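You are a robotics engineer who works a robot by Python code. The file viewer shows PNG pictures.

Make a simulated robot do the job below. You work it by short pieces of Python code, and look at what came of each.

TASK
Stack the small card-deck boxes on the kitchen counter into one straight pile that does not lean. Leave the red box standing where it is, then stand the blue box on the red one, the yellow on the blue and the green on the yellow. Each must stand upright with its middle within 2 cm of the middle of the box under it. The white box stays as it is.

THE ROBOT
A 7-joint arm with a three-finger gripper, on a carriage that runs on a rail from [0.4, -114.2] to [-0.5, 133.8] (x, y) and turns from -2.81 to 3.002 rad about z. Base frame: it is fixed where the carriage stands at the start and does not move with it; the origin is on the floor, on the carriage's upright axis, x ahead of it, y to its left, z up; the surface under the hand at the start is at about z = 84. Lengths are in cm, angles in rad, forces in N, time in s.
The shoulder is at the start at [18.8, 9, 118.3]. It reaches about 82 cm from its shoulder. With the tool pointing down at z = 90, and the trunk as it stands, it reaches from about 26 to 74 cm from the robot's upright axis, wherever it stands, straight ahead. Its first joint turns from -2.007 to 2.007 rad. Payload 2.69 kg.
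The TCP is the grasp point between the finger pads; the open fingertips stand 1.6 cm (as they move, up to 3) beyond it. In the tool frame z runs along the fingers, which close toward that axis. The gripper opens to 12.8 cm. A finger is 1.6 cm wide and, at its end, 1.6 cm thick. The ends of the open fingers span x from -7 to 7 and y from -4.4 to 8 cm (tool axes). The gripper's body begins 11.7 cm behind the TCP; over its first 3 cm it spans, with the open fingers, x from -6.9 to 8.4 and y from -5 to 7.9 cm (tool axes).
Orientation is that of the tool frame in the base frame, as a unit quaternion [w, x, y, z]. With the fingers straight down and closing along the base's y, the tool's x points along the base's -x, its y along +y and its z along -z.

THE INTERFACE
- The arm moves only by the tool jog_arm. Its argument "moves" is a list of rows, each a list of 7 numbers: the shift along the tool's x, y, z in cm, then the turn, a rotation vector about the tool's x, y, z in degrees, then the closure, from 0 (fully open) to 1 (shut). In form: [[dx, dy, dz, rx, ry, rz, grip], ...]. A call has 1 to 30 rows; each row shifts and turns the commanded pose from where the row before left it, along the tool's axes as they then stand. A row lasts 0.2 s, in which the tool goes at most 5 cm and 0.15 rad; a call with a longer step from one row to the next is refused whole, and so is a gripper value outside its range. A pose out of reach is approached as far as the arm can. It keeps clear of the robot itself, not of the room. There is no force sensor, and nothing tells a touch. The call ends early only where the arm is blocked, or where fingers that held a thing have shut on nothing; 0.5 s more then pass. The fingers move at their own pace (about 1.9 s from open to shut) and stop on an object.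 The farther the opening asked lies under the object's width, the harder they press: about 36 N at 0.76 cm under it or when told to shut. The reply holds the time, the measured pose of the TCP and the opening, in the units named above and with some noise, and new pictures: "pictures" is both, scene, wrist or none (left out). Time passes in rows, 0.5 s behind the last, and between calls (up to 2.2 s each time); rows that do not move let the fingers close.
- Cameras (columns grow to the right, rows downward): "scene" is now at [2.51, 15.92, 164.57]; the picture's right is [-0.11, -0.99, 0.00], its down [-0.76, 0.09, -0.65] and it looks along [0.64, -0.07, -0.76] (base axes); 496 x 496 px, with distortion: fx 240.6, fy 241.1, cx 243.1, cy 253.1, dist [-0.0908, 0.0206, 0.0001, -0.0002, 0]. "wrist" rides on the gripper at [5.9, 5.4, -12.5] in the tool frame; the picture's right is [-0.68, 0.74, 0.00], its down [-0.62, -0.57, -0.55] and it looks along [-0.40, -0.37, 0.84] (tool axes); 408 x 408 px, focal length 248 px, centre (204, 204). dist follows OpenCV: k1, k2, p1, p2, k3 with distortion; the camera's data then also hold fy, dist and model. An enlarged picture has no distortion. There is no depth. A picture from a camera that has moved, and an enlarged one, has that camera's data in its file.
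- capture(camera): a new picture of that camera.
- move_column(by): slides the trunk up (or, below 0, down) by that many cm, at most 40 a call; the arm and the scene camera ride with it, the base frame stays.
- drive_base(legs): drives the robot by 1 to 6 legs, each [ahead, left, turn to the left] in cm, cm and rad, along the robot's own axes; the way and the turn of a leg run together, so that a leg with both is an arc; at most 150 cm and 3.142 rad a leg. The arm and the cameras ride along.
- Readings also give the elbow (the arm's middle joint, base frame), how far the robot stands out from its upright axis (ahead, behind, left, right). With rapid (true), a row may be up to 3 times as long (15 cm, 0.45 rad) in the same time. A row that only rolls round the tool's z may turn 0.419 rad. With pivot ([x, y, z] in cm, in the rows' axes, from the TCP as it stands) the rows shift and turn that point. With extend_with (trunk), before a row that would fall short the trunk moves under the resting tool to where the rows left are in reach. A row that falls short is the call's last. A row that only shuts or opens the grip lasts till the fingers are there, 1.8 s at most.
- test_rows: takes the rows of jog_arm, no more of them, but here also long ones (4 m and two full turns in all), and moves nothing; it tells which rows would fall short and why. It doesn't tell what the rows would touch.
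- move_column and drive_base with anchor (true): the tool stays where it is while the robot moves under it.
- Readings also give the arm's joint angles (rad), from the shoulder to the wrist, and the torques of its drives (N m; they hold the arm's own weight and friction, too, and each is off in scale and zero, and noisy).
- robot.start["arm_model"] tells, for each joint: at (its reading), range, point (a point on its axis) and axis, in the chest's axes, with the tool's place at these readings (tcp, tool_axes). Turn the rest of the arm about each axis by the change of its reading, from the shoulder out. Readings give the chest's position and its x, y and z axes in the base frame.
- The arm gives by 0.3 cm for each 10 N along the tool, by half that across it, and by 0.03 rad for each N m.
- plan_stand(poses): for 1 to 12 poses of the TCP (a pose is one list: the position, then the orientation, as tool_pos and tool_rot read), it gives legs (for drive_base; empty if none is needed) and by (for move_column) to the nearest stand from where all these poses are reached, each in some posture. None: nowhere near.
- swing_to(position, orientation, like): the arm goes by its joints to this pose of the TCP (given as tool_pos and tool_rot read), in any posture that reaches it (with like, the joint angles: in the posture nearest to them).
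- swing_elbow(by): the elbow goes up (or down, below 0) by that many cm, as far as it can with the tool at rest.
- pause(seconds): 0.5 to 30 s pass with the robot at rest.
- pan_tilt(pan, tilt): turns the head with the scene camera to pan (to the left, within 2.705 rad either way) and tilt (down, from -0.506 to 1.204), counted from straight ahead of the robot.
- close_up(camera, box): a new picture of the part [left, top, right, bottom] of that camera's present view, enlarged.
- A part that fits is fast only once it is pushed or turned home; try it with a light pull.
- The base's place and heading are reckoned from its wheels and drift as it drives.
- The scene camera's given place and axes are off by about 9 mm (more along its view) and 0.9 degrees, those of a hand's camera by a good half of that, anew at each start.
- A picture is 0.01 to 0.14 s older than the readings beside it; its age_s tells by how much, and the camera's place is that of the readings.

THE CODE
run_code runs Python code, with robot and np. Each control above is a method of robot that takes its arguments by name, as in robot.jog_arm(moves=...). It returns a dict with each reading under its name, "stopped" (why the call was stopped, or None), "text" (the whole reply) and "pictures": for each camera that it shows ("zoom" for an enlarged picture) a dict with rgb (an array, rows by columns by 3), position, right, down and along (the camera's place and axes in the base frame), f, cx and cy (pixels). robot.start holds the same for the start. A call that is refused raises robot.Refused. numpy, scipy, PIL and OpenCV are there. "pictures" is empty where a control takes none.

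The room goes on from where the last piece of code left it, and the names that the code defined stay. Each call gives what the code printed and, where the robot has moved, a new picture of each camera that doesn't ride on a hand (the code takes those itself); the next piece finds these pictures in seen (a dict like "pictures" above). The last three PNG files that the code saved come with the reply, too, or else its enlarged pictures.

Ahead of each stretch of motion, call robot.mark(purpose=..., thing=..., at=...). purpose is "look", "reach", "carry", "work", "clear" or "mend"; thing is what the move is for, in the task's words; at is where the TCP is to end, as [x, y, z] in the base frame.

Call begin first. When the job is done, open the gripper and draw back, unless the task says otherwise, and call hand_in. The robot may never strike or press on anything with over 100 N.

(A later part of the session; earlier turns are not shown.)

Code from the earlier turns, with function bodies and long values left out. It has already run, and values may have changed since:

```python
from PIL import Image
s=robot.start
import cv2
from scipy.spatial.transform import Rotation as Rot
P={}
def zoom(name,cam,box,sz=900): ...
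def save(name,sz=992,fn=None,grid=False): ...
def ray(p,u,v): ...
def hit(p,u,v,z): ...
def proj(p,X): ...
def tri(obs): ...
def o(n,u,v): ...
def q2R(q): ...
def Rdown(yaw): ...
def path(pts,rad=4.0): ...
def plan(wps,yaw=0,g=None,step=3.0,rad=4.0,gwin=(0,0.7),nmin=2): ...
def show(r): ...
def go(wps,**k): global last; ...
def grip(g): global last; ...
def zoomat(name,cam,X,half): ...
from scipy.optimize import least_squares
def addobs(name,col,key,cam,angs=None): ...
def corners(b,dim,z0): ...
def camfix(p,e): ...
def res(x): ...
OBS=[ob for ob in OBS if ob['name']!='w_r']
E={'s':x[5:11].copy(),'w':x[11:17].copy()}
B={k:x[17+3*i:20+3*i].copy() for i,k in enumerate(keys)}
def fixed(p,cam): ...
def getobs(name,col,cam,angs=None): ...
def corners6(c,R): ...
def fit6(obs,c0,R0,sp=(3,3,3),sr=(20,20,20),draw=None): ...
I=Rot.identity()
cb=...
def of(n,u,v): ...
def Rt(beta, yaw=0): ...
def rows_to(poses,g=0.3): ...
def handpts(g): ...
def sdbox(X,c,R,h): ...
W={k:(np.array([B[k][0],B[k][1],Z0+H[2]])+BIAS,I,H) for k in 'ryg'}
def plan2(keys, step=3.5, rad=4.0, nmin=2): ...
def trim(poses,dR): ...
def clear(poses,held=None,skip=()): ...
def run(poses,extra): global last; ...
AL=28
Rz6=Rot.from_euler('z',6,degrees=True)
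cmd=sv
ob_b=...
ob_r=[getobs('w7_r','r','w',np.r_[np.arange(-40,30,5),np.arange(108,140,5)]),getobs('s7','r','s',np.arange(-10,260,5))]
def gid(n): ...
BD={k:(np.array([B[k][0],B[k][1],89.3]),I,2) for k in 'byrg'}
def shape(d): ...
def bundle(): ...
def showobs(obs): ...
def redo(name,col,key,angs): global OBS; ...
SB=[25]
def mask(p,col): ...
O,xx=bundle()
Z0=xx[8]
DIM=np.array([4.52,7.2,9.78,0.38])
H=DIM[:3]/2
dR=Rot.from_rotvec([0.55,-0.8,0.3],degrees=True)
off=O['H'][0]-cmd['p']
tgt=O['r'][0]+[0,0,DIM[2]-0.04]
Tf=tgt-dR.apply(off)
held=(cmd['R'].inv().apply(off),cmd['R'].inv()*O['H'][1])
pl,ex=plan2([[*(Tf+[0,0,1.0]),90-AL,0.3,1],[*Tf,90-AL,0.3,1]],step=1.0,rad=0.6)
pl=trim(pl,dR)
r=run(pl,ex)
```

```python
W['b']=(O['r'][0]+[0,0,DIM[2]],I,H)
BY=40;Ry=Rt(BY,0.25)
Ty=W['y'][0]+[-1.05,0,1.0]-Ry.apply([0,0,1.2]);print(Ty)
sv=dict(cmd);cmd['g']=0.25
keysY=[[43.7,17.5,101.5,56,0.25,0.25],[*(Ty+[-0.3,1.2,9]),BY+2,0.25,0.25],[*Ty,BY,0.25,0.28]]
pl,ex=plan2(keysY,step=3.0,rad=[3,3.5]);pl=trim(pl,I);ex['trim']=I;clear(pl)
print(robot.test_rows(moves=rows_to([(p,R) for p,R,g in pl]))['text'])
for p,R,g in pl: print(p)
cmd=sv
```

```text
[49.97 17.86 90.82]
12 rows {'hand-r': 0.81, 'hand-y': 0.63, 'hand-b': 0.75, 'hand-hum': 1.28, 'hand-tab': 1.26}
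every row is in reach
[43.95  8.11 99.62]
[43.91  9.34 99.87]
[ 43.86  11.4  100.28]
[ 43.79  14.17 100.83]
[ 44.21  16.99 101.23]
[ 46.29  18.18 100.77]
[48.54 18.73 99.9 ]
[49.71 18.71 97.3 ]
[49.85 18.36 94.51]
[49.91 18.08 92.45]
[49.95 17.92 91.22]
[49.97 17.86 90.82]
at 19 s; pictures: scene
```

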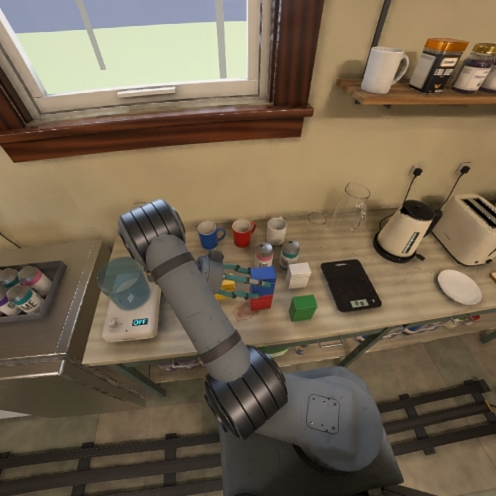

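```python
for zz in (87,88,89,90): print(zz,'tank bottom',hit(*of('s_f',335,715),zz),'right',hit(*of('s_f',437,695),zz),'nozzle base',hit(*of('s_f',440,610),zz))
for zz in (98,101,104,107): print(zz,'tank top',hit(*of('s_f',263,615),zz),'right',hit(*of('s_f',385,590),zz),'nozzle top',hit(*of('s_f',384,492),zz))
am=s['arm_model']
def fk(q,chest):
    pts=[np.array(p,float) for p in am['point']]+[np.array(am['tcp'],float)];ax=[np.array(a,float) for a in am['axis']];Rr=Rot.identity()
    for i in range(7):
        R=Rot.from_rotvec(ax[i]/np.linalg.norm(ax[i])*(q[i]-am['at'][i]));Rr=R*Rr
        for j in range(i+1,8): pts[j]=pts[i]+R.apply(pts[j]-pts[i])
        for j in range(i+1,7): ax[j]=R.apply(ax[j])
    return np.array(pts)+chest,Rr
print(fk(r['joint angles'],r['chest position'])[0])
print(np.array([p+R.apply([0,0,-28]) for p,R,g in pl]))
zoom('s8_h','scene',[85,180,265,360]);save('s8_h')
```

```text
87 tank bottom [53.1  50.72 87.  ] right [53.83 43.87 87.  ] nozzle base [61.24 44.56 87.  ]
88 tank bottom [52.45 50.25 88.  ] right [53.17 43.49 88.  ] nozzle base [60.48 44.17 88.  ]
89 tank bottom [51.81 49.78 89.  ] right [52.52 43.11 89.  ] nozzle base [59.73 43.78 89.  ]
90 tank bottom [51.16 49.31 90.  ] right [51.86 42.73 90.  ] nozzle base [58.97 43.39 90.  ]
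98 tank top [53.99 51.35 98.  ] right [54.99 43.98 98.  ] nozzle top [63.48 45.31 98.  ]
101 tank top [ 51.68  49.66 101.  ] right [ 52.63  42.64 101.  ] nozzle top [ 60.72  43.9  101.  ]
104 tank top [ 49.37  47.98 104.  ] right [ 50.27  41.3  104.  ] nozzle top [ 57.96  42.5  104.  ]
107 tank top [ 47.06  46.29 107.  ] right [ 47.91  39.96 107.  ] nozzle top [ 55.2  41.1 107. ]
[[  6.02  -0.02 110.36]
 [ 12.    14.5  118.36]
 [ 12.    14.5  120.36]
 [ 34.24  26.93 134.08]
 [ 39.23  29.72 128.15]
 [ 43.68  32.21 113.14]
 [ 43.75  26.06 109.81]
 [ 43.99   7.6   99.8 ]]
[[ 43.54  32.66 113.08]
 [ 43.55  33.73 113.62]
 [ 43.54  35.5  114.54]
 [ 43.51  37.85 115.77]
 [ 43.98  39.94 117.28]
 [ 46.1   39.56 118.84]
 [ 48.4   38.38 119.85]
 [ 49.63  37.28 118.26]
 [ 49.77  36.66 115.7 ]
 [ 49.83  36.21 113.79]
 [ 49.88  35.95 112.64]
 [ 49.89  35.86 112.27]]
s8_h (496, 496, 3) 630.7 437.5 200.4
at 19 s; pictures: s8_h.png
```

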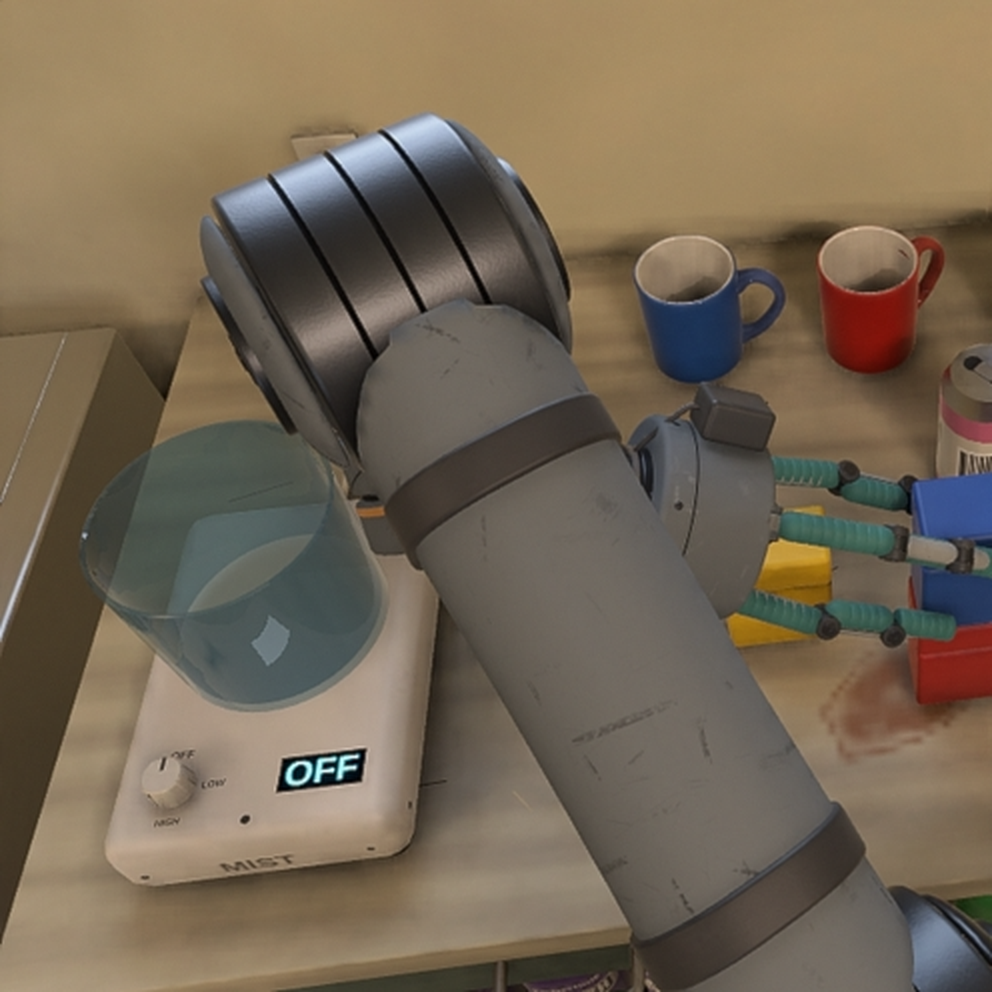

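```python
W['hum']=(np.array([52,52,93]),I,np.array([12,9.6,9.5]))
robot.mark(purpose='clear',thing='blue box',at=[43.7,16.5,101.5])
def release(g=0.25):
    p,R=cmd['p'],cmd['R']
    return [(p+[0,0,0.08],R,0.5),(p+[0,0,0.12],R,0.43),(p+[-0.05,0,0.15],R,0.34),(p+[-0.15,0,0.15],R,g),(p+[-0.2,0,0.15],R,g)]
pr=release();sv=dict(cmd);cmd.update(p=pr[-1][0],g=0.25)
pl,ex=plan2([[43.7,16.5,101.5,56,0.25,0.25]],step=3.0);pl=trim(pl,I);ex['trim']=I;clear(pl);cmd=sv
r=run(pr+pl,ex)
P['w9']=r['pictures']['wrist'];save('w9')
zoomat('s9','scene',[46,10,95],48)
```

```text
7 rows {'hand-r': 1.04, 'hand-y': 4.22, 'hand-b': 0.95}
{'stopped': None, 'time_s': 22.3, 'tool_pos': [43.67, 16.65, 101.49], 'tool_rot': [0.333, 0.622, 0.627, -0.331], 'finger_gap': 9.6, 'joint angles': [-1.187, 0.513, 0.916, 1.656, -1.22, 1.642, 2.201], 'joint torques': [-0.31, 0.21, -19.44, -4.07, -0.93, 0.78, -0.06], 'chest position': [0.11, 0.06, 120.29]}
err [-0.03  0.15 -0.01] [0.01 0.05 0.18]
w9 (408, 408, 3) 248.5 204.0 204.0
s9 (496, 496, 3) 1226.1 232.6 72.6
at 22 s; pictures: scene, w9.png, s9.png
```

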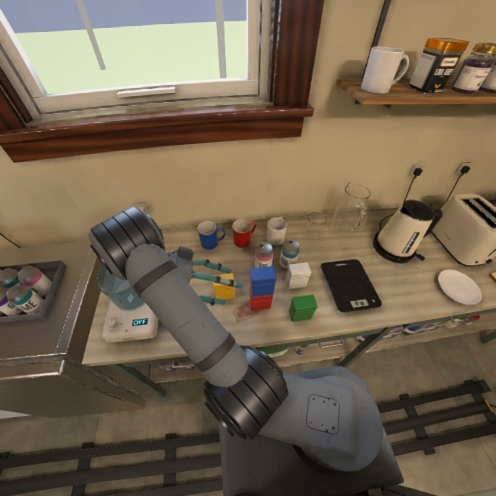

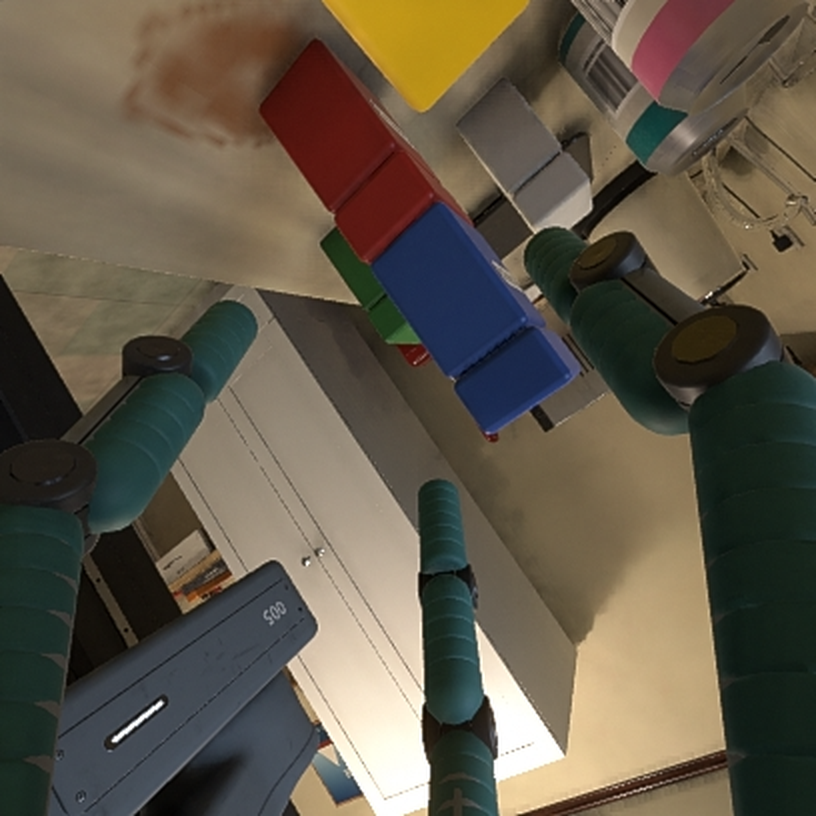

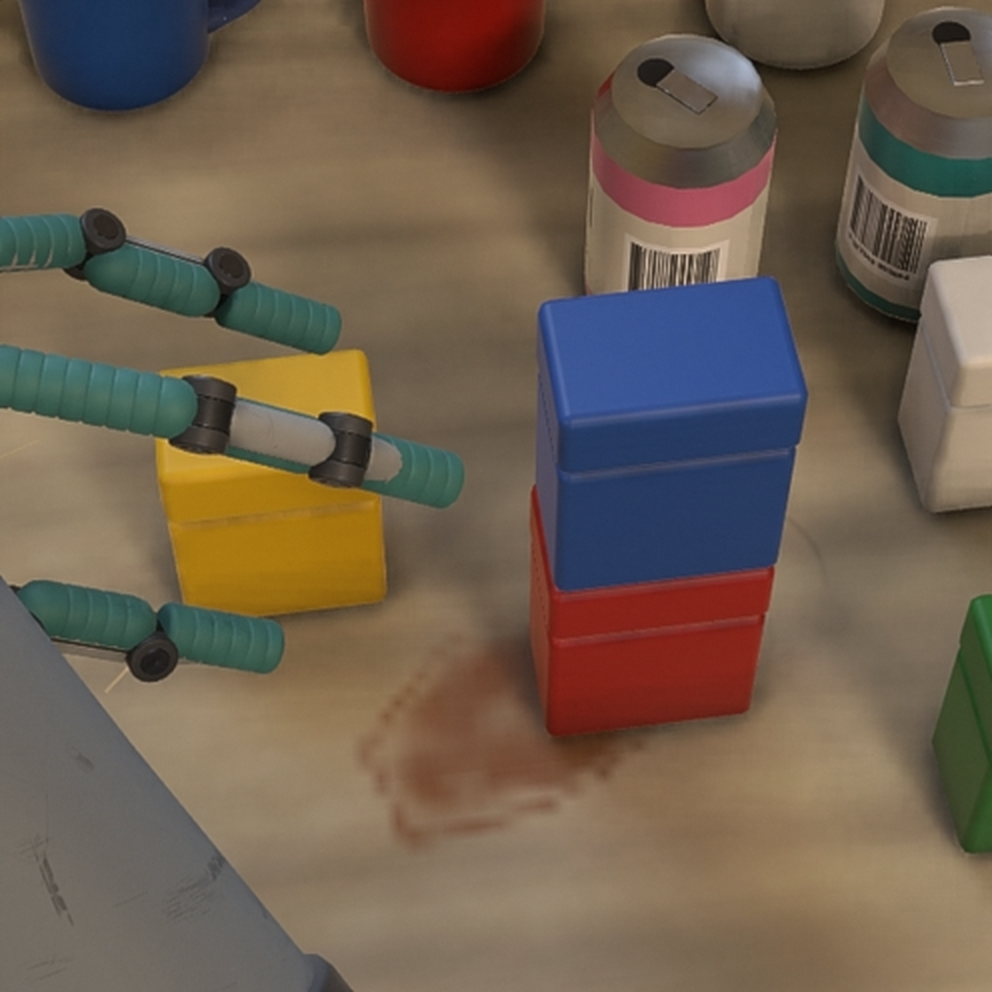

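```python
zoom('w9_p','wrist',[105,10,320,225])
SB[0]=45
addobs('w9_p','b','B1','w');addobs('s9','b','B1','s');addobs('w9_p','r','r','w',np.arange(140,320,6));addobs('s9','r','r','s',np.arange(10,172,6));addobs('s9','y','y','s',np.arange(0,170,6))
BD['B1']=(np.array([45.1,5.05,98.7]),I,2,1)
O,xx=bundle();showobs(OBS[-5:-1])
W['b']=(O['B1'][0],I,H)
for k in 'ryg': W[k]=(O[k][0],I,H)
Ty=W['y'][0]+[-1.05,0,1.0]-Ry.apply([0,0,1.2]);print(Ty)
pl,ex=plan2([[*(Ty+[-0.3,1.0,9]),BY+2,0.25,0.25],[*(Ty+[-0.1,0,0]),BY,0.25,0.25]],step=3.0,rad=3.5);clear(pl)
assert np.linalg.norm(Ty-[49.97,17.86,90.82])<0.3
robot.mark(purpose='reach',thing='yellow box',at=[float(v) for v in Ty])
r=run(pl,ex)
if r['stopped'] is None and np.linalg.norm(np.array(r['tool_pos'])-Ty)<0.6:
    r=grip(1.0)
Tya=cmd['p'].copy()
zoom('w10_y','wrist',[80,60,330,310]);save('w10_y')
zoomat('s10','scene',W['y'][0]+[0,0,1],37)
```

```text
dim [ 4.45  7.05  9.78  0.39 -0.01  0.1   0.04  0.  ] z0 84.09 0.11
[ 0.29  0.15  3.52 -0.27  0.    0.83] [ 0.08 -0.24  0.51 -0.34  0.    0.15]
b [39.98 27.01 88.98] [0.01 0.01 0.18] sd [0.07 0.07 0.1  0.05 0.05 0.27]
y [50.99 17.02 88.98] [-0.02  0.01  0.15] sd [0.08 0.08 0.1  0.05 0.05 0.31]
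r [45.04  5.03 88.98] [ 0.   -0.02  0.25] sd [0.08 0.09 0.1  0.05 0.05 0.26]
g [39.06 -8.04 88.98] [ 0.   -0.    0.29] sd [0.09 0.12 0.1  0.05 0.05 0.36]
L [40.81 17.74 87.62] [-0.01  0.   -0.11] sd [0.08 0.07 0.1  0.05 0.05 0.25]
G [39.78 26.89 88.98] [ 0.01  0.   -1.47] sd [0.09 0.1  0.1  0.05 0.05 0.46]
H [ 45.08   4.44 100.87] [-0.63  0.82 -0.12] sd [0.08 0.09 0.09 0.34 0.33 0.48]
H6 [40.9  17.65 89.7 ] [-0.43  0.37  0.73] sd [0.1  0.09 0.11 0.45 0.52 0.41]
B1 [45.05  4.89 98.78] [-0.05  0.05  0.21] sd [0.08 0.09 0.09 0.22 0.23 0.33]
{'s_byb': 0.04, 's_byy': 0.02, 's1_gg': 0.01, 'w_bb': 0.01, 'w_yy': 0.01, 'w1_bb': 0.01, 'w1_rr': 0.02, 'w_gg': 0.02, 's1_gr': 0.01, 'w_rr': 0.02, 's3_bL': 0.02, 'w3_b2L': 0.02, 'w4_bL': 0.01, 'w2_bG': 0.06, 's2G': 0.06, 'w6_cH6': 0.02, 's6_bH6': 0.01, 's7r': 0.01, 'w7_cH': 0.11, 's7H': 0.02, 'w7_rr': 0.02, 'w9_pB1': 0.02, 's9B1': 0.02, 'w9_pr': 0.02, 's9r': 0.01, 's9y': 0.24}
[49.93 17.8  90.9 ]
9 rows {'hand-r': 3.17, 'hand-y': 0.83, 'hand-b': 2.99, 'hand-hum': 5.2, 'hand-tab': 1.24}
{'stopped': None, 'time_s': 24.6, 'tool_pos': [49.97, 17.85, 90.87], 'tool_rot': [0.242, 0.661, 0.668, -0.243], 'finger_gap': 9.6, 'joint angles': [-1.131, 0.602, 1.112, 1.45, -1.037, 1.283, 2.215], 'joint torques': [-0.47, 0.28, -21.69, -4.45, -0.77, 0.55, -0.01], 'chest position': [0.1, 0.06, 120.32]}
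err [ 0.14  0.05 -0.03] [-0.1   0.27  0.26]
{'stopped': None, 'time_s': 25.7, 'tool_pos': [49.98, 17.86, 90.88], 'tool_rot': [0.243, 0.662, 0.667, -0.241], 'finger_gap': 6.52, 'joint angles': [-1.133, 0.604, 1.11, 1.452, -1.037, 1.279, 2.218], 'joint torques': [-0.5, 0.15, -21.89, -4.34, -0.91, 0.55, -0.02], 'chest position': [0.11, 0.06, 120.32]}
w10_y (408, 408, 3) 405.5 202.4 235.0
s10 (496, 496, 3) 1596.1 369.7 33.8
at 26 s; pictures: scene, m.png, w10_y.png, s10.png
```

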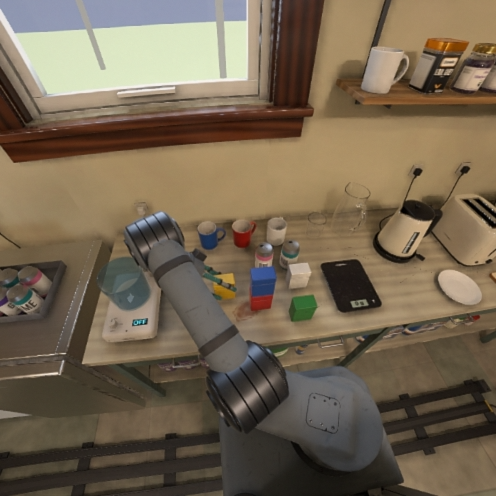

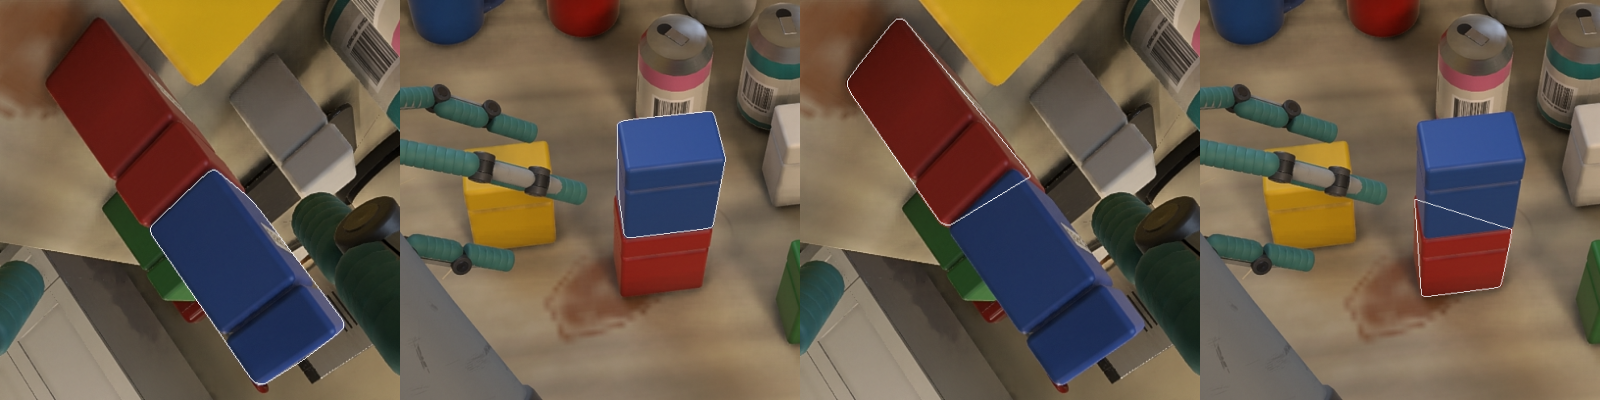

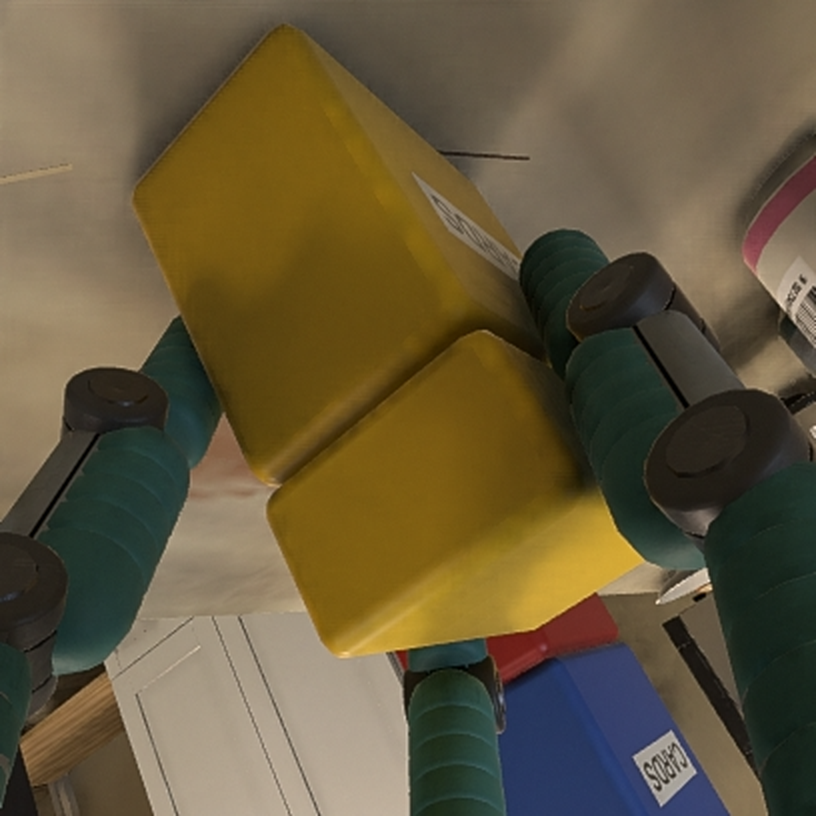

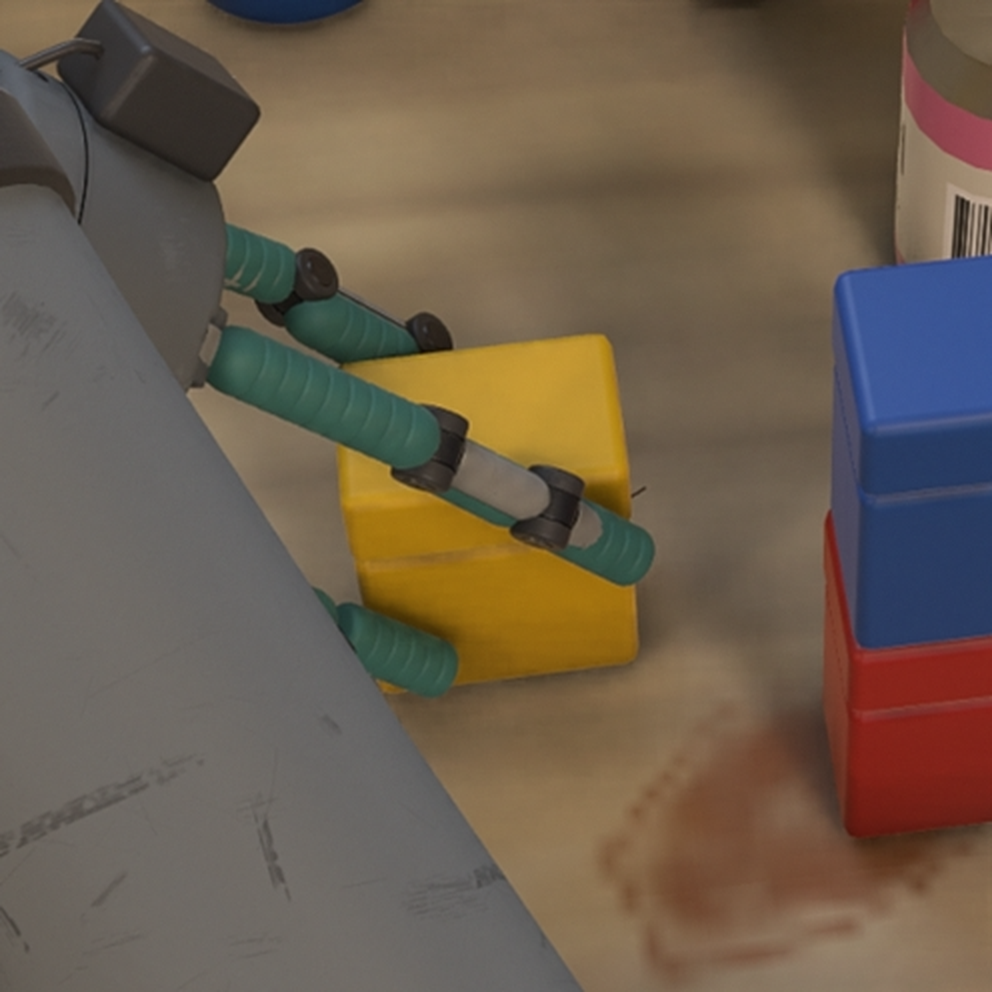

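```python
OBS=[o for o in OBS if not(o['name']=='s9' and o['key']=='y')]
held=(Ry.inv().apply(W['y'][0]-Tya),Ry.inv())
Tf=np.array([45.05,4.96,W['b'][0][2]+9.8])-Ry.apply(held[0]);print(Tf)
pl,ex=plan2([[Tya[0],Tya[1],Tf[2]+3.5,BY,0.25,1],[*(Tf+[0,0,3.8]),BY,0.25,1],[*(Tf+[0,0,1.3]),BY,0.25,1]],step=3.2,rad=[6,2.2]);clear(pl,held,skip='y')
robot.mark(purpose='carry',thing='yellow box',at=[float(v) for v in Tf])
r=run(pl,ex)
zoom('w11_y','wrist',[80,60,330,310]);zoom('w11_b','wrist',[20,0,240,220])
P['w11']=r['pictures']['wrist'];save('w11')
Image.fromarray(np.hstack([P['w10_y']['rgb'],P['w11_y']['rgb'],cv2.absdiff(P['w10_y']['rgb'],P['w11_y']['rgb'])])).save('d.png')
zoomat('s11','scene',[45,5,101],42)
```

```text
[ 43.9    5.73 110.5 ]
15 rows {'hand-r': 4.27, 'hand-b': 3.46, 'hand-hum': 5.3, 'hand-tab': 2.28, 'box-r': 5.0, 'box-b': 1.32, 'box-tab': 0.23}
{'stopped': None, 'time_s': 29.0, 'tool_pos': [43.75, 5.77, 111.59], 'tool_rot': [0.242, 0.662, 0.667, -0.242], 'finger_gap': 6.52, 'joint angles': [-1.059, 0.737, 0.321, 2.004, -1.119, 1.401, 1.895], 'joint torques': [-0.33, 0.03, -14.57, -6.04, -1.39, 0.3, -0.09], 'chest position': [0.11, 0.06, 120.32]}
err [-0.15  0.04 -0.21] [-0.02  0.14  0.13]
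w11 (408, 408, 3) 248.5 204.0 204.0
s11 (496, 496, 3) 1403.8 135.8 100.9
at 29 s; pictures: scene, w11.png, d.png, s11.png
```

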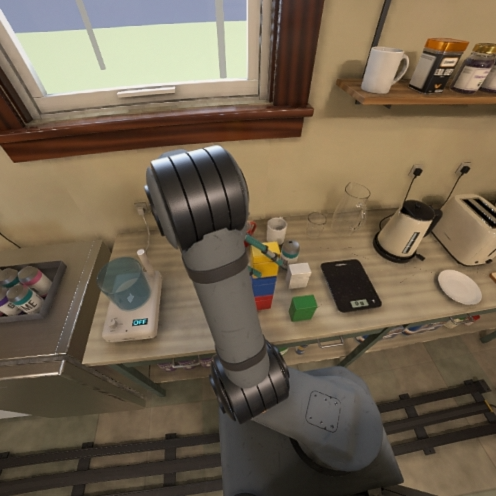

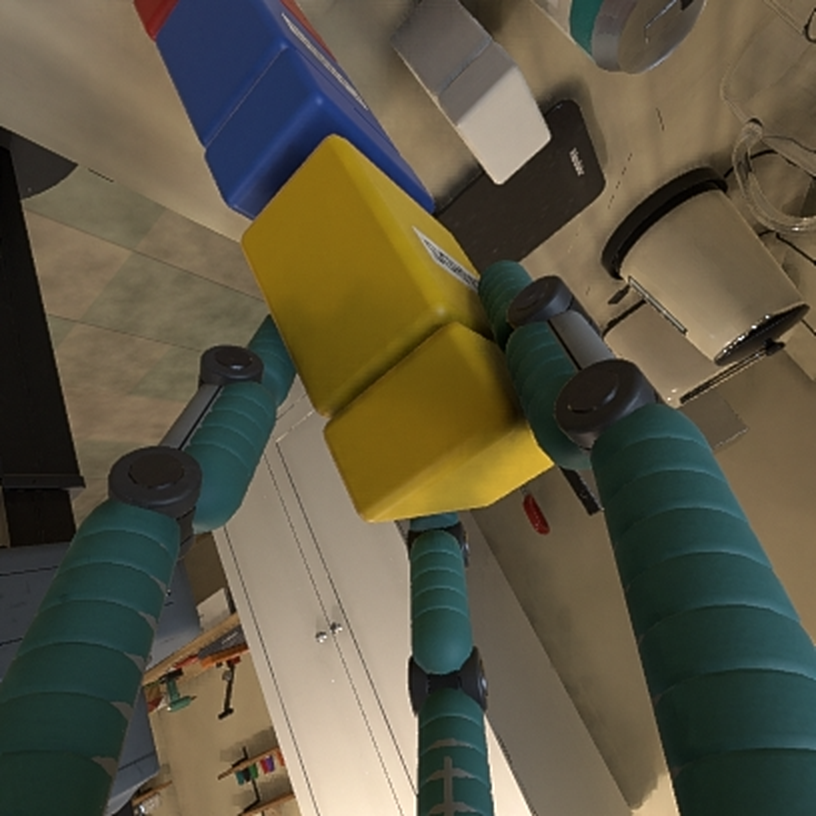

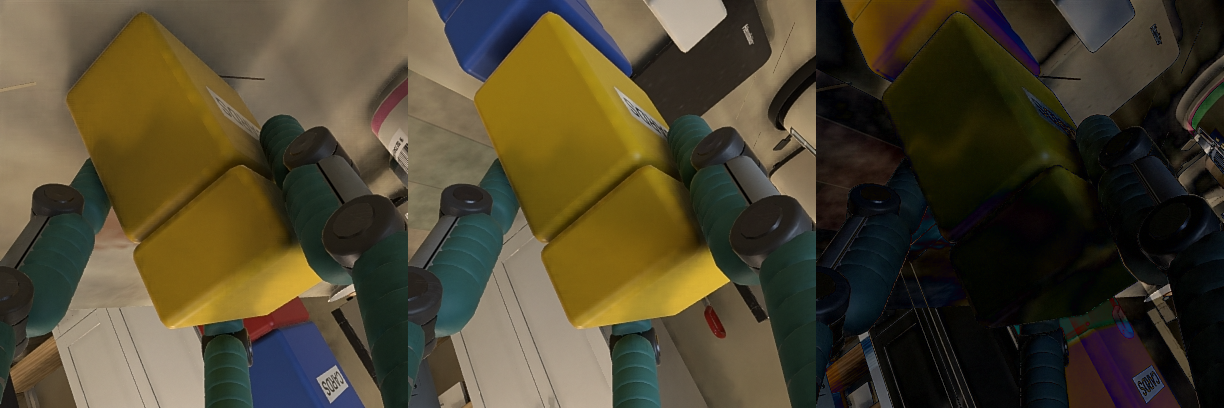

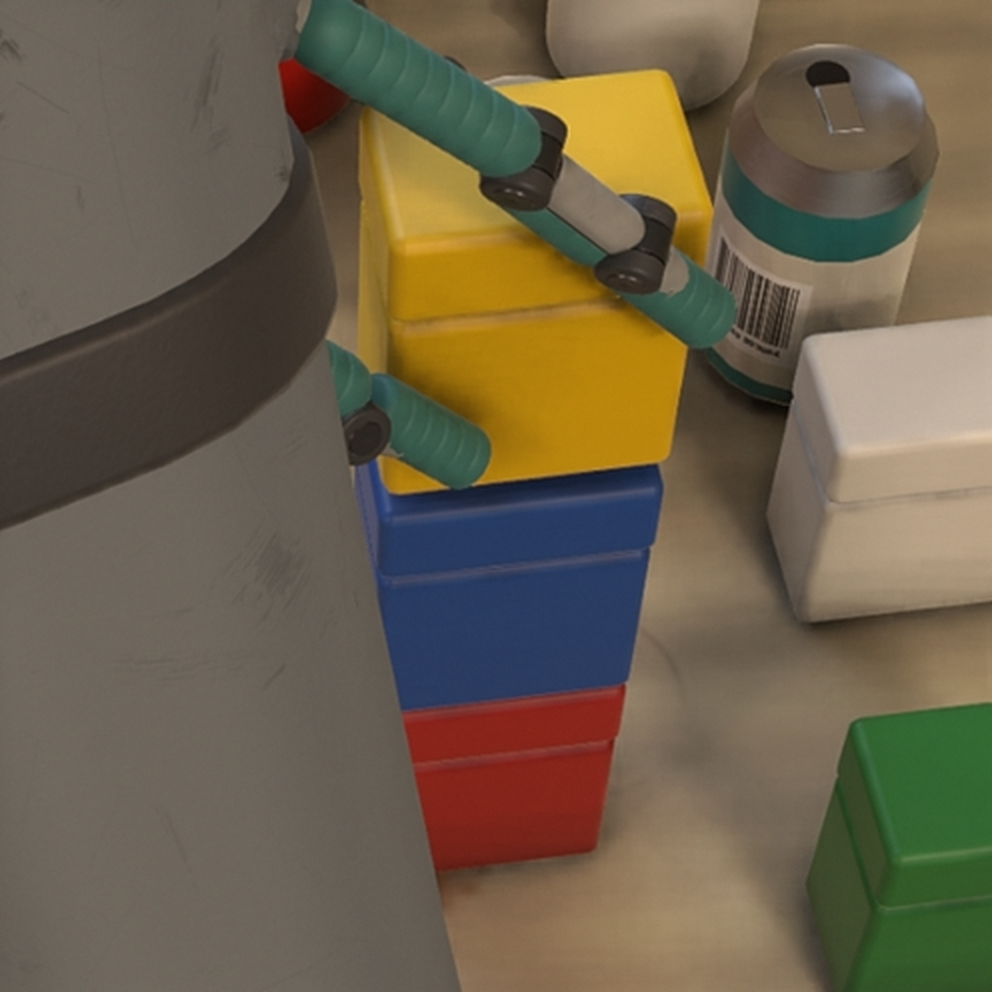

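```python
addobs('w11_y','y','HY','w',np.arange(60,315,6));addobs('s11','y','HY','s',np.r_[np.arange(10,110,6),np.arange(170,200,6)])
addobs('w11_b','b','B1','w',np.r_[np.arange(-35,0,5),np.arange(120,160,5)]);addobs('s11','b','B1','s',np.arange(0,86,6))
BD['HY']=(np.array([45.05,4.95,109.9]),I,None)
O,xx=bundle();showobs(OBS[-4:]);print(O['HY'][0]-O['B1'][0])
```

```text
dim [ 4.44  7.05  9.76  0.39 -0.01  0.1   0.04  0.  ] z0 84.11 0.1
[ 0.24  0.17  3.63 -0.27  0.03  0.84] [ 0.1  -0.26  0.52 -0.35 -0.02  0.12]
b [39.98 27.02 88.99] [0.01 0.01 0.18] sd [0.07 0.07 0.1  0.05 0.05 0.26]
y [50.97 17.05 88.99] [-0.01  0.01  0.2 ] sd [0.08 0.07 0.1  0.05 0.05 0.32]
r [45.04  5.04 88.98] [-0.   -0.01  0.23] sd [0.07 0.08 0.09 0.05 0.05 0.25]
g [39.08 -8.02 88.98] [-0.   -0.    0.29] sd [0.08 0.11 0.1  0.05 0.05 0.36]
L [40.82 17.74 87.63] [-0.01  0.   -0.11] sd [0.08 0.07 0.1  0.05 0.05 0.24]
G [39.78 26.9  88.98] [ 0.01  0.   -1.51] sd [0.09 0.1  0.09 0.05 0.05 0.46]
H [ 45.08   4.45 100.86] [-0.65  0.8  -0.17] sd [0.08 0.08 0.09 0.34 0.33 0.48]
H6 [40.91 17.65 89.7 ] [-0.43  0.37  0.74] sd [0.1  0.09 0.11 0.45 0.52 0.41]
B1 [45.06  4.89 98.77] [-0.11  0.08  0.16] sd [0.08 0.08 0.09 0.21 0.22 0.3 ]
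HY [ 44.88   4.9  109.57] [-0.39  0.64  0.78] sd [0.09 0.08 0.1  0.34 0.41 0.6 ]
{'s_byb': 0.04, 's_byy': 0.02, 's1_gg': 0.01, 'w_bb': 0.01, 'w_yy': 0.01, 'w1_bb': 0.01, 'w1_rr': 0.01, 'w_gg': 0.02, 's1_gr': 0.01, 'w_rr': 0.01, 's3_bL': 0.02, 'w3_b2L': 0.02, 'w4_bL': 0.01, 'w2_bG': 0.06, 's2G': 0.06, 'w6_cH6': 0.02, 's6_bH6': 0.01, 's7r': 0.01, 'w7_cH': 0.11, 's7H': 0.02, 'w7_rr': 0.03, 'w9_pB1': 0.02, 's9B1': 0.02, 'w9_pr': 0.02, 's9r': 0.01, 'w11_yHY': 0.02, 's11HY': 0.24, 'w11_bB1': 0.01, 's11B1': 0.02}
[-0.17  0.01 10.81]
at 29 s; pictures: m.png
```

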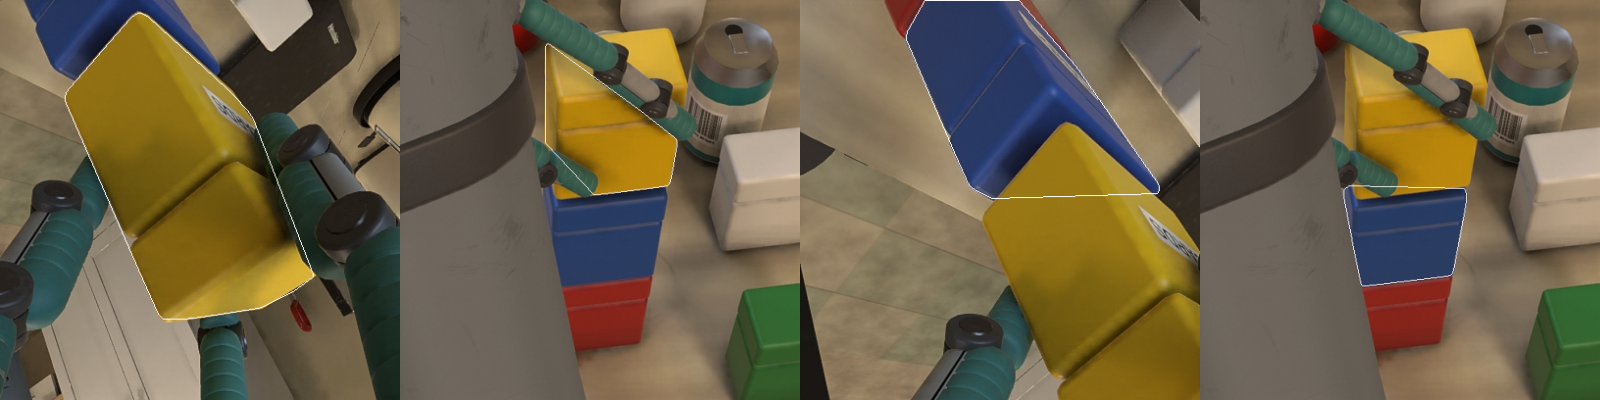

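```python
dR=Rot.from_rotvec([0.2,-0.5,-0.4],degrees=True)
off=O['HY'][0]-cmd['p'];Tf=O['HY'][0]+[0.15,0.04,-1.02]-dR.apply(off)
pl,ex=plan2([[*Tf,BY,0.25,1]],step=2.5);pl=trim(pl,dR);ex['trim']=dR
robot.mark(purpose='carry',thing='yellow box',at=[float(v) for v in Tf])
r=run(pl,ex)
zoom('w12_r','wrist',[80,20,250,190]);save('w12_r')
zoomat('s12','scene',[45,5,103],37)
```

```text
{'stopped': None, 'time_s': 30.0, 'tool_pos': [44.08, 5.73, 110.75], 'tool_rot': [0.241, 0.667, 0.664, -0.239], 'finger_gap': 6.52, 'joint angles': [-1.061, 0.744, 0.342, 2.016, -1.11, 1.36, 1.939], 'joint torques': [-0.39, -0.21, -15.03, -6.28, -1.35, 0.34, -0.07], 'chest position': [0.12, 0.07, 120.32]}
err [ 0.05 -0.04 -0.03] [ 0.14  0.26 -0.02]
w12_r (408, 408, 3) 596.3 297.6 441.6
s12 (496, 496, 3) 1598.1 120.9 101.0
at 30 s; pictures: scene, w12_r.png, s12.png
```

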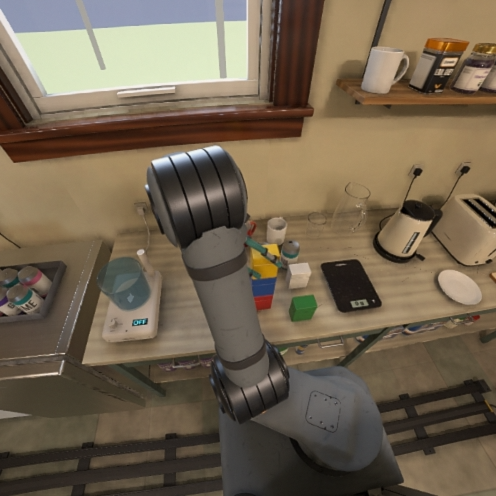

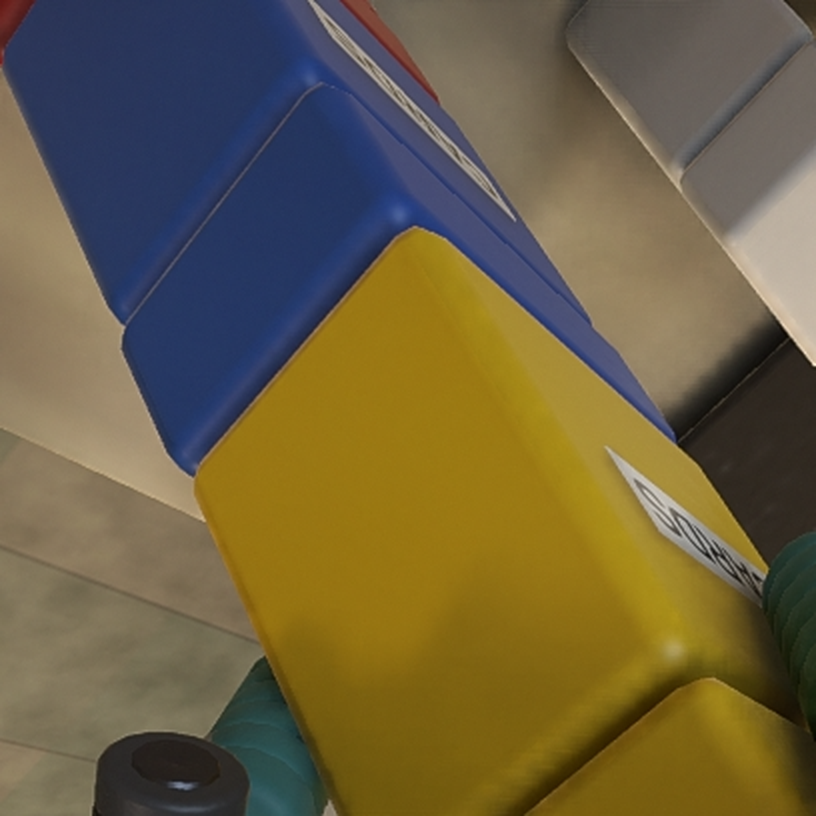

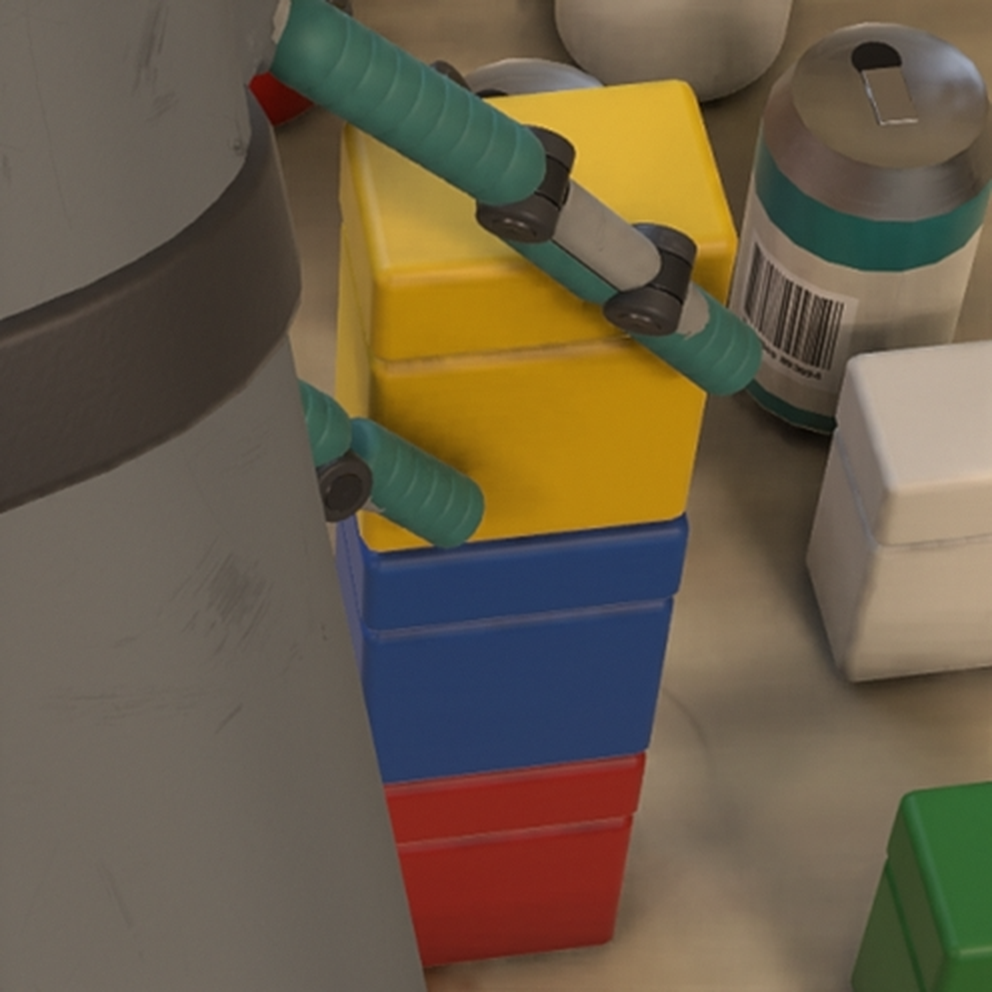

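```python
W['y']=(np.array([45.05,4.93,108.55]),I,H);W['g']=(O['g'][0],I,H)
BG=-40;Rgn=Rt(BG,0.25)
Tgn=W['g'][0]+[-1.1,-0.15,1.0]-Rgn.apply([0,0,1.2]);print(Tgn)
sv=dict(cmd);cmd['g']=0.25;cmd['p']=cmd['p']+[-0.2,0,-0.1]
kA=[[43.8,8.0,121.5,30,0.25,0.25]]
plA,ex=plan2(kA,step=3.0);plA=trim(plA,I);clear(plA)
cmd.update(p=plA[-1][0],R=plA[-1][1],trim=I,**ex)
kB=[[40.5,-8,121,-15,0.25,0.25],[*(Tgn+[-0.3,-1.5,11]),BG,0.25,0.25],[*Tgn,BG,0.25,0.25]]
plB,ex=plan2(kB,step=3.8,rad=[8,4]);clear(plB)
cmd=sv
print(robot.test_rows(moves=rows_to([(p,R) for p,R,g in (plA+plB)[::-1][::2][::-1]]+[(Tgn+[0,0,33],Rgn),([44,4,124],Rgn),([44,4,120.3],Rgn),([44,-3,131],Rgn)]))['text'])
```

```text
[37.98 -8.94 90.9 ]
8 rows {'hand-y': 0.86, 'hand-b': 2.02}
18 rows {'hand-y': 3.82, 'hand-g': 0.78, 'hand-w': 4.35, 'hand-tab': 1.24}
every row is in reach
at 30 s; pictures: scene
```

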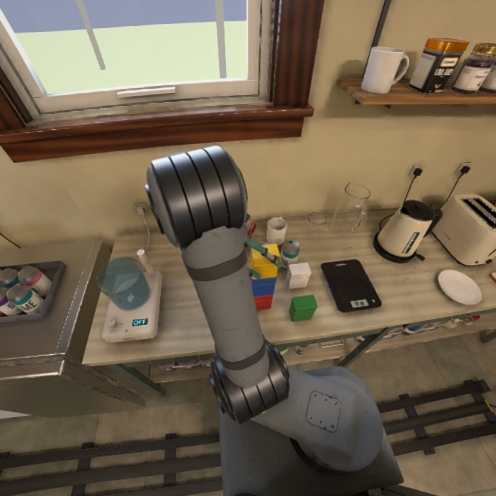

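```python
robot.mark(purpose='carry',thing='yellow box',at=[float(v) for v in cmd['p']+[0,0,-0.22]])
r=run([(cmd['p']+[0,0,-0.22],cmd['R'],1.0)],{})
def release(g=0.25):
    p,R=cmd['p'],cmd['R']
    return [(p,R,0.5),(p+[0,0,0.03],R,0.43),(p+[-0.05,0,0.05],R,0.34),(p+[-0.15,0,0.05],R,g),(p+[-0.25,0,0.05],R,g)]
robot.mark(purpose='clear',thing='yellow box',at=[43.8,8.0,121.5])
pr=release();sv=dict(cmd);cmd.update(p=pr[-1][0],g=0.25)
pl,ex=plan2(kA,step=3.0);pl=trim(pl,I);ex['trim']=I;clear(pl);cmd=sv
r=run(pr+pl,ex)
P['w13']=r['pictures']['wrist'];save('w13')
zoomat('s13','scene',[45,2,100],48)
```

```text
{'stopped': None, 'time_s': 30.5, 'tool_pos': [44.15, 5.79, 110.51], 'tool_rot': [0.242, 0.667, 0.663, -0.24], 'finger_gap': 6.52, 'joint angles': [-1.059, 0.742, 0.349, 2.011, -1.114, 1.361, 1.943], 'joint torques': [-0.4, -0.18, -13.31, -6.18, -1.06, 0.14, 0.06], 'chest position': [0.09, 0.07, 120.33]}
err [ 0.12  0.02 -0.05] [-0.04  0.24 -0.1 ]
8 rows {'hand-y': 0.91, 'hand-b': 2.0}
{'stopped': None, 'time_s': 33.8, 'tool_pos': [43.88, 7.92, 121.54], 'tool_rot': [0.183, 0.681, 0.685, -0.182], 'finger_gap': 9.65, 'joint angles': [-1.002, 0.714, 0.129, 1.703, -1.058, 1.787, 1.388], 'joint torques': [0.13, -0.07, -11.84, -8.0, -1.19, -0.14, -0.09], 'chest position': [0.09, 0.05, 120.3]}
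err [ 0.08 -0.08  0.04] [0.08 0.01 0.08]
w13 (408, 408, 3) 248.5 204.0 204.0
s13 (496, 496, 3) 1222.7 103.1 113.9
at 34 s; pictures: scene, w13.png, s13.png
```

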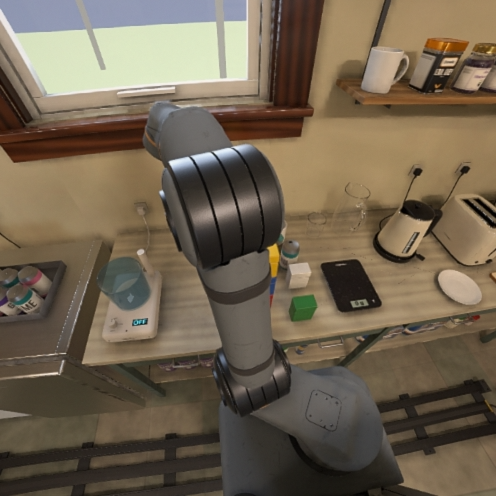

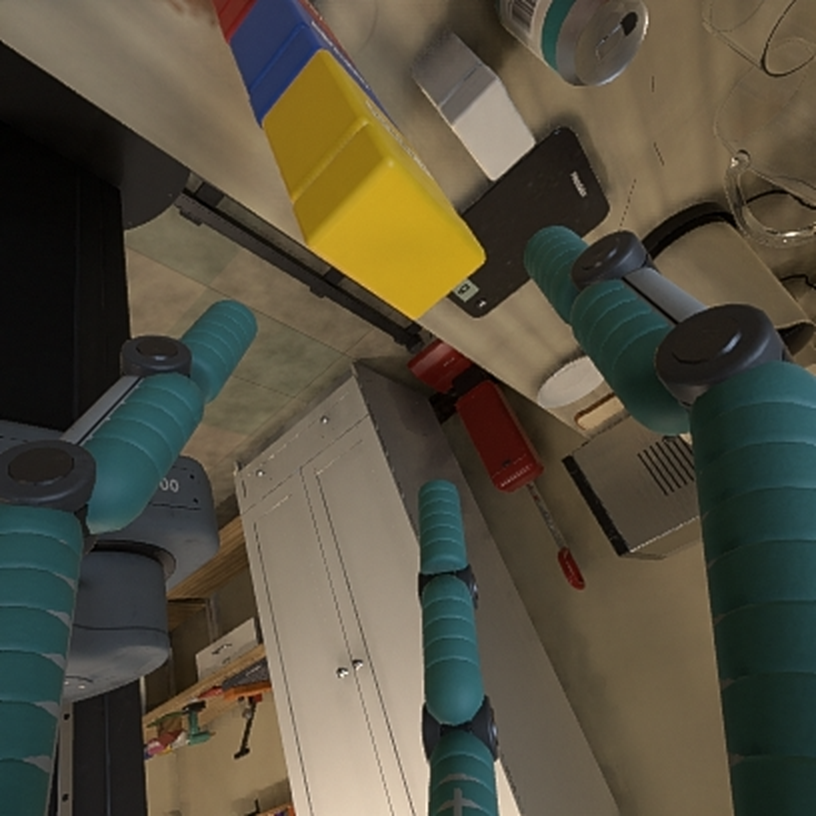

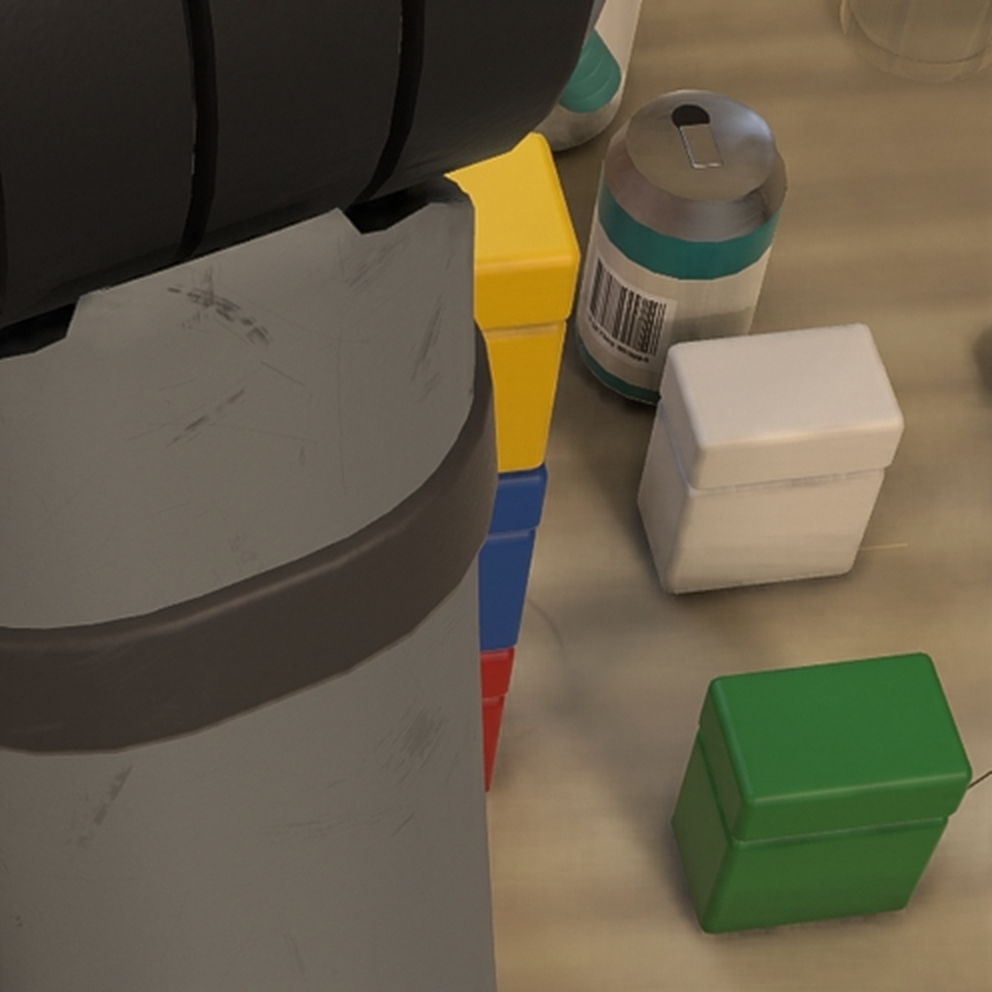

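```python
zoom('w13_y','wrist',[100,0,270,170])
pl,ex=plan2([[40.5,-8,121,-15,0.25,0.25],[*(Tgn+[-0.25,-0.8,8.5]),BG,0.25,0.25]],step=3.8,rad=8);clear(pl)
t=robot.test_rows(moves=rows_to([(p,R) for p,R,g in pl]+[(Tgn,Rgn)]))['text'];print(t)
assert 'every row' in t
robot.mark(purpose='reach',thing='green box',at=[float(v) for v in Tgn])
r=run(pl,ex)
P['w14']=r['pictures']['wrist'];save('w14')
zoomat('w14_g','wrist',W['g'][0],80)
zoomat('s14','scene',[45,2,100],48)
```

```text
16 rows {'hand-y': 3.81, 'hand-g': 1.21}
every row is in reach
{'stopped': None, 'time_s': 37.2, 'tool_pos': [37.74, -9.7, 99.21], 'tool_rot': [-0.244, 0.664, 0.664, 0.241], 'finger_gap': 9.65, 'joint angles': [-0.054, 1.11, 0.665, 2.072, 0.019, 1.257, -0.122], 'joint torques': [-0.58, 0.33, -15.73, -2.57, 0.52, 1.04, -0.05], 'chest position': [0.11, 0.04, 120.3]}
err [ 0.01  0.04 -0.19] [ 0.12  0.23 -0.17]
w14 (408, 408, 3) 248.5 204.0 204.0
w14_g (408, 408, 3) 633.6 81.6 270.3
s14 (496, 496, 3) 1222.7 103.1 113.9
at 37 s; pictures: scene, w14.png, w14_g.png, s14.png
```

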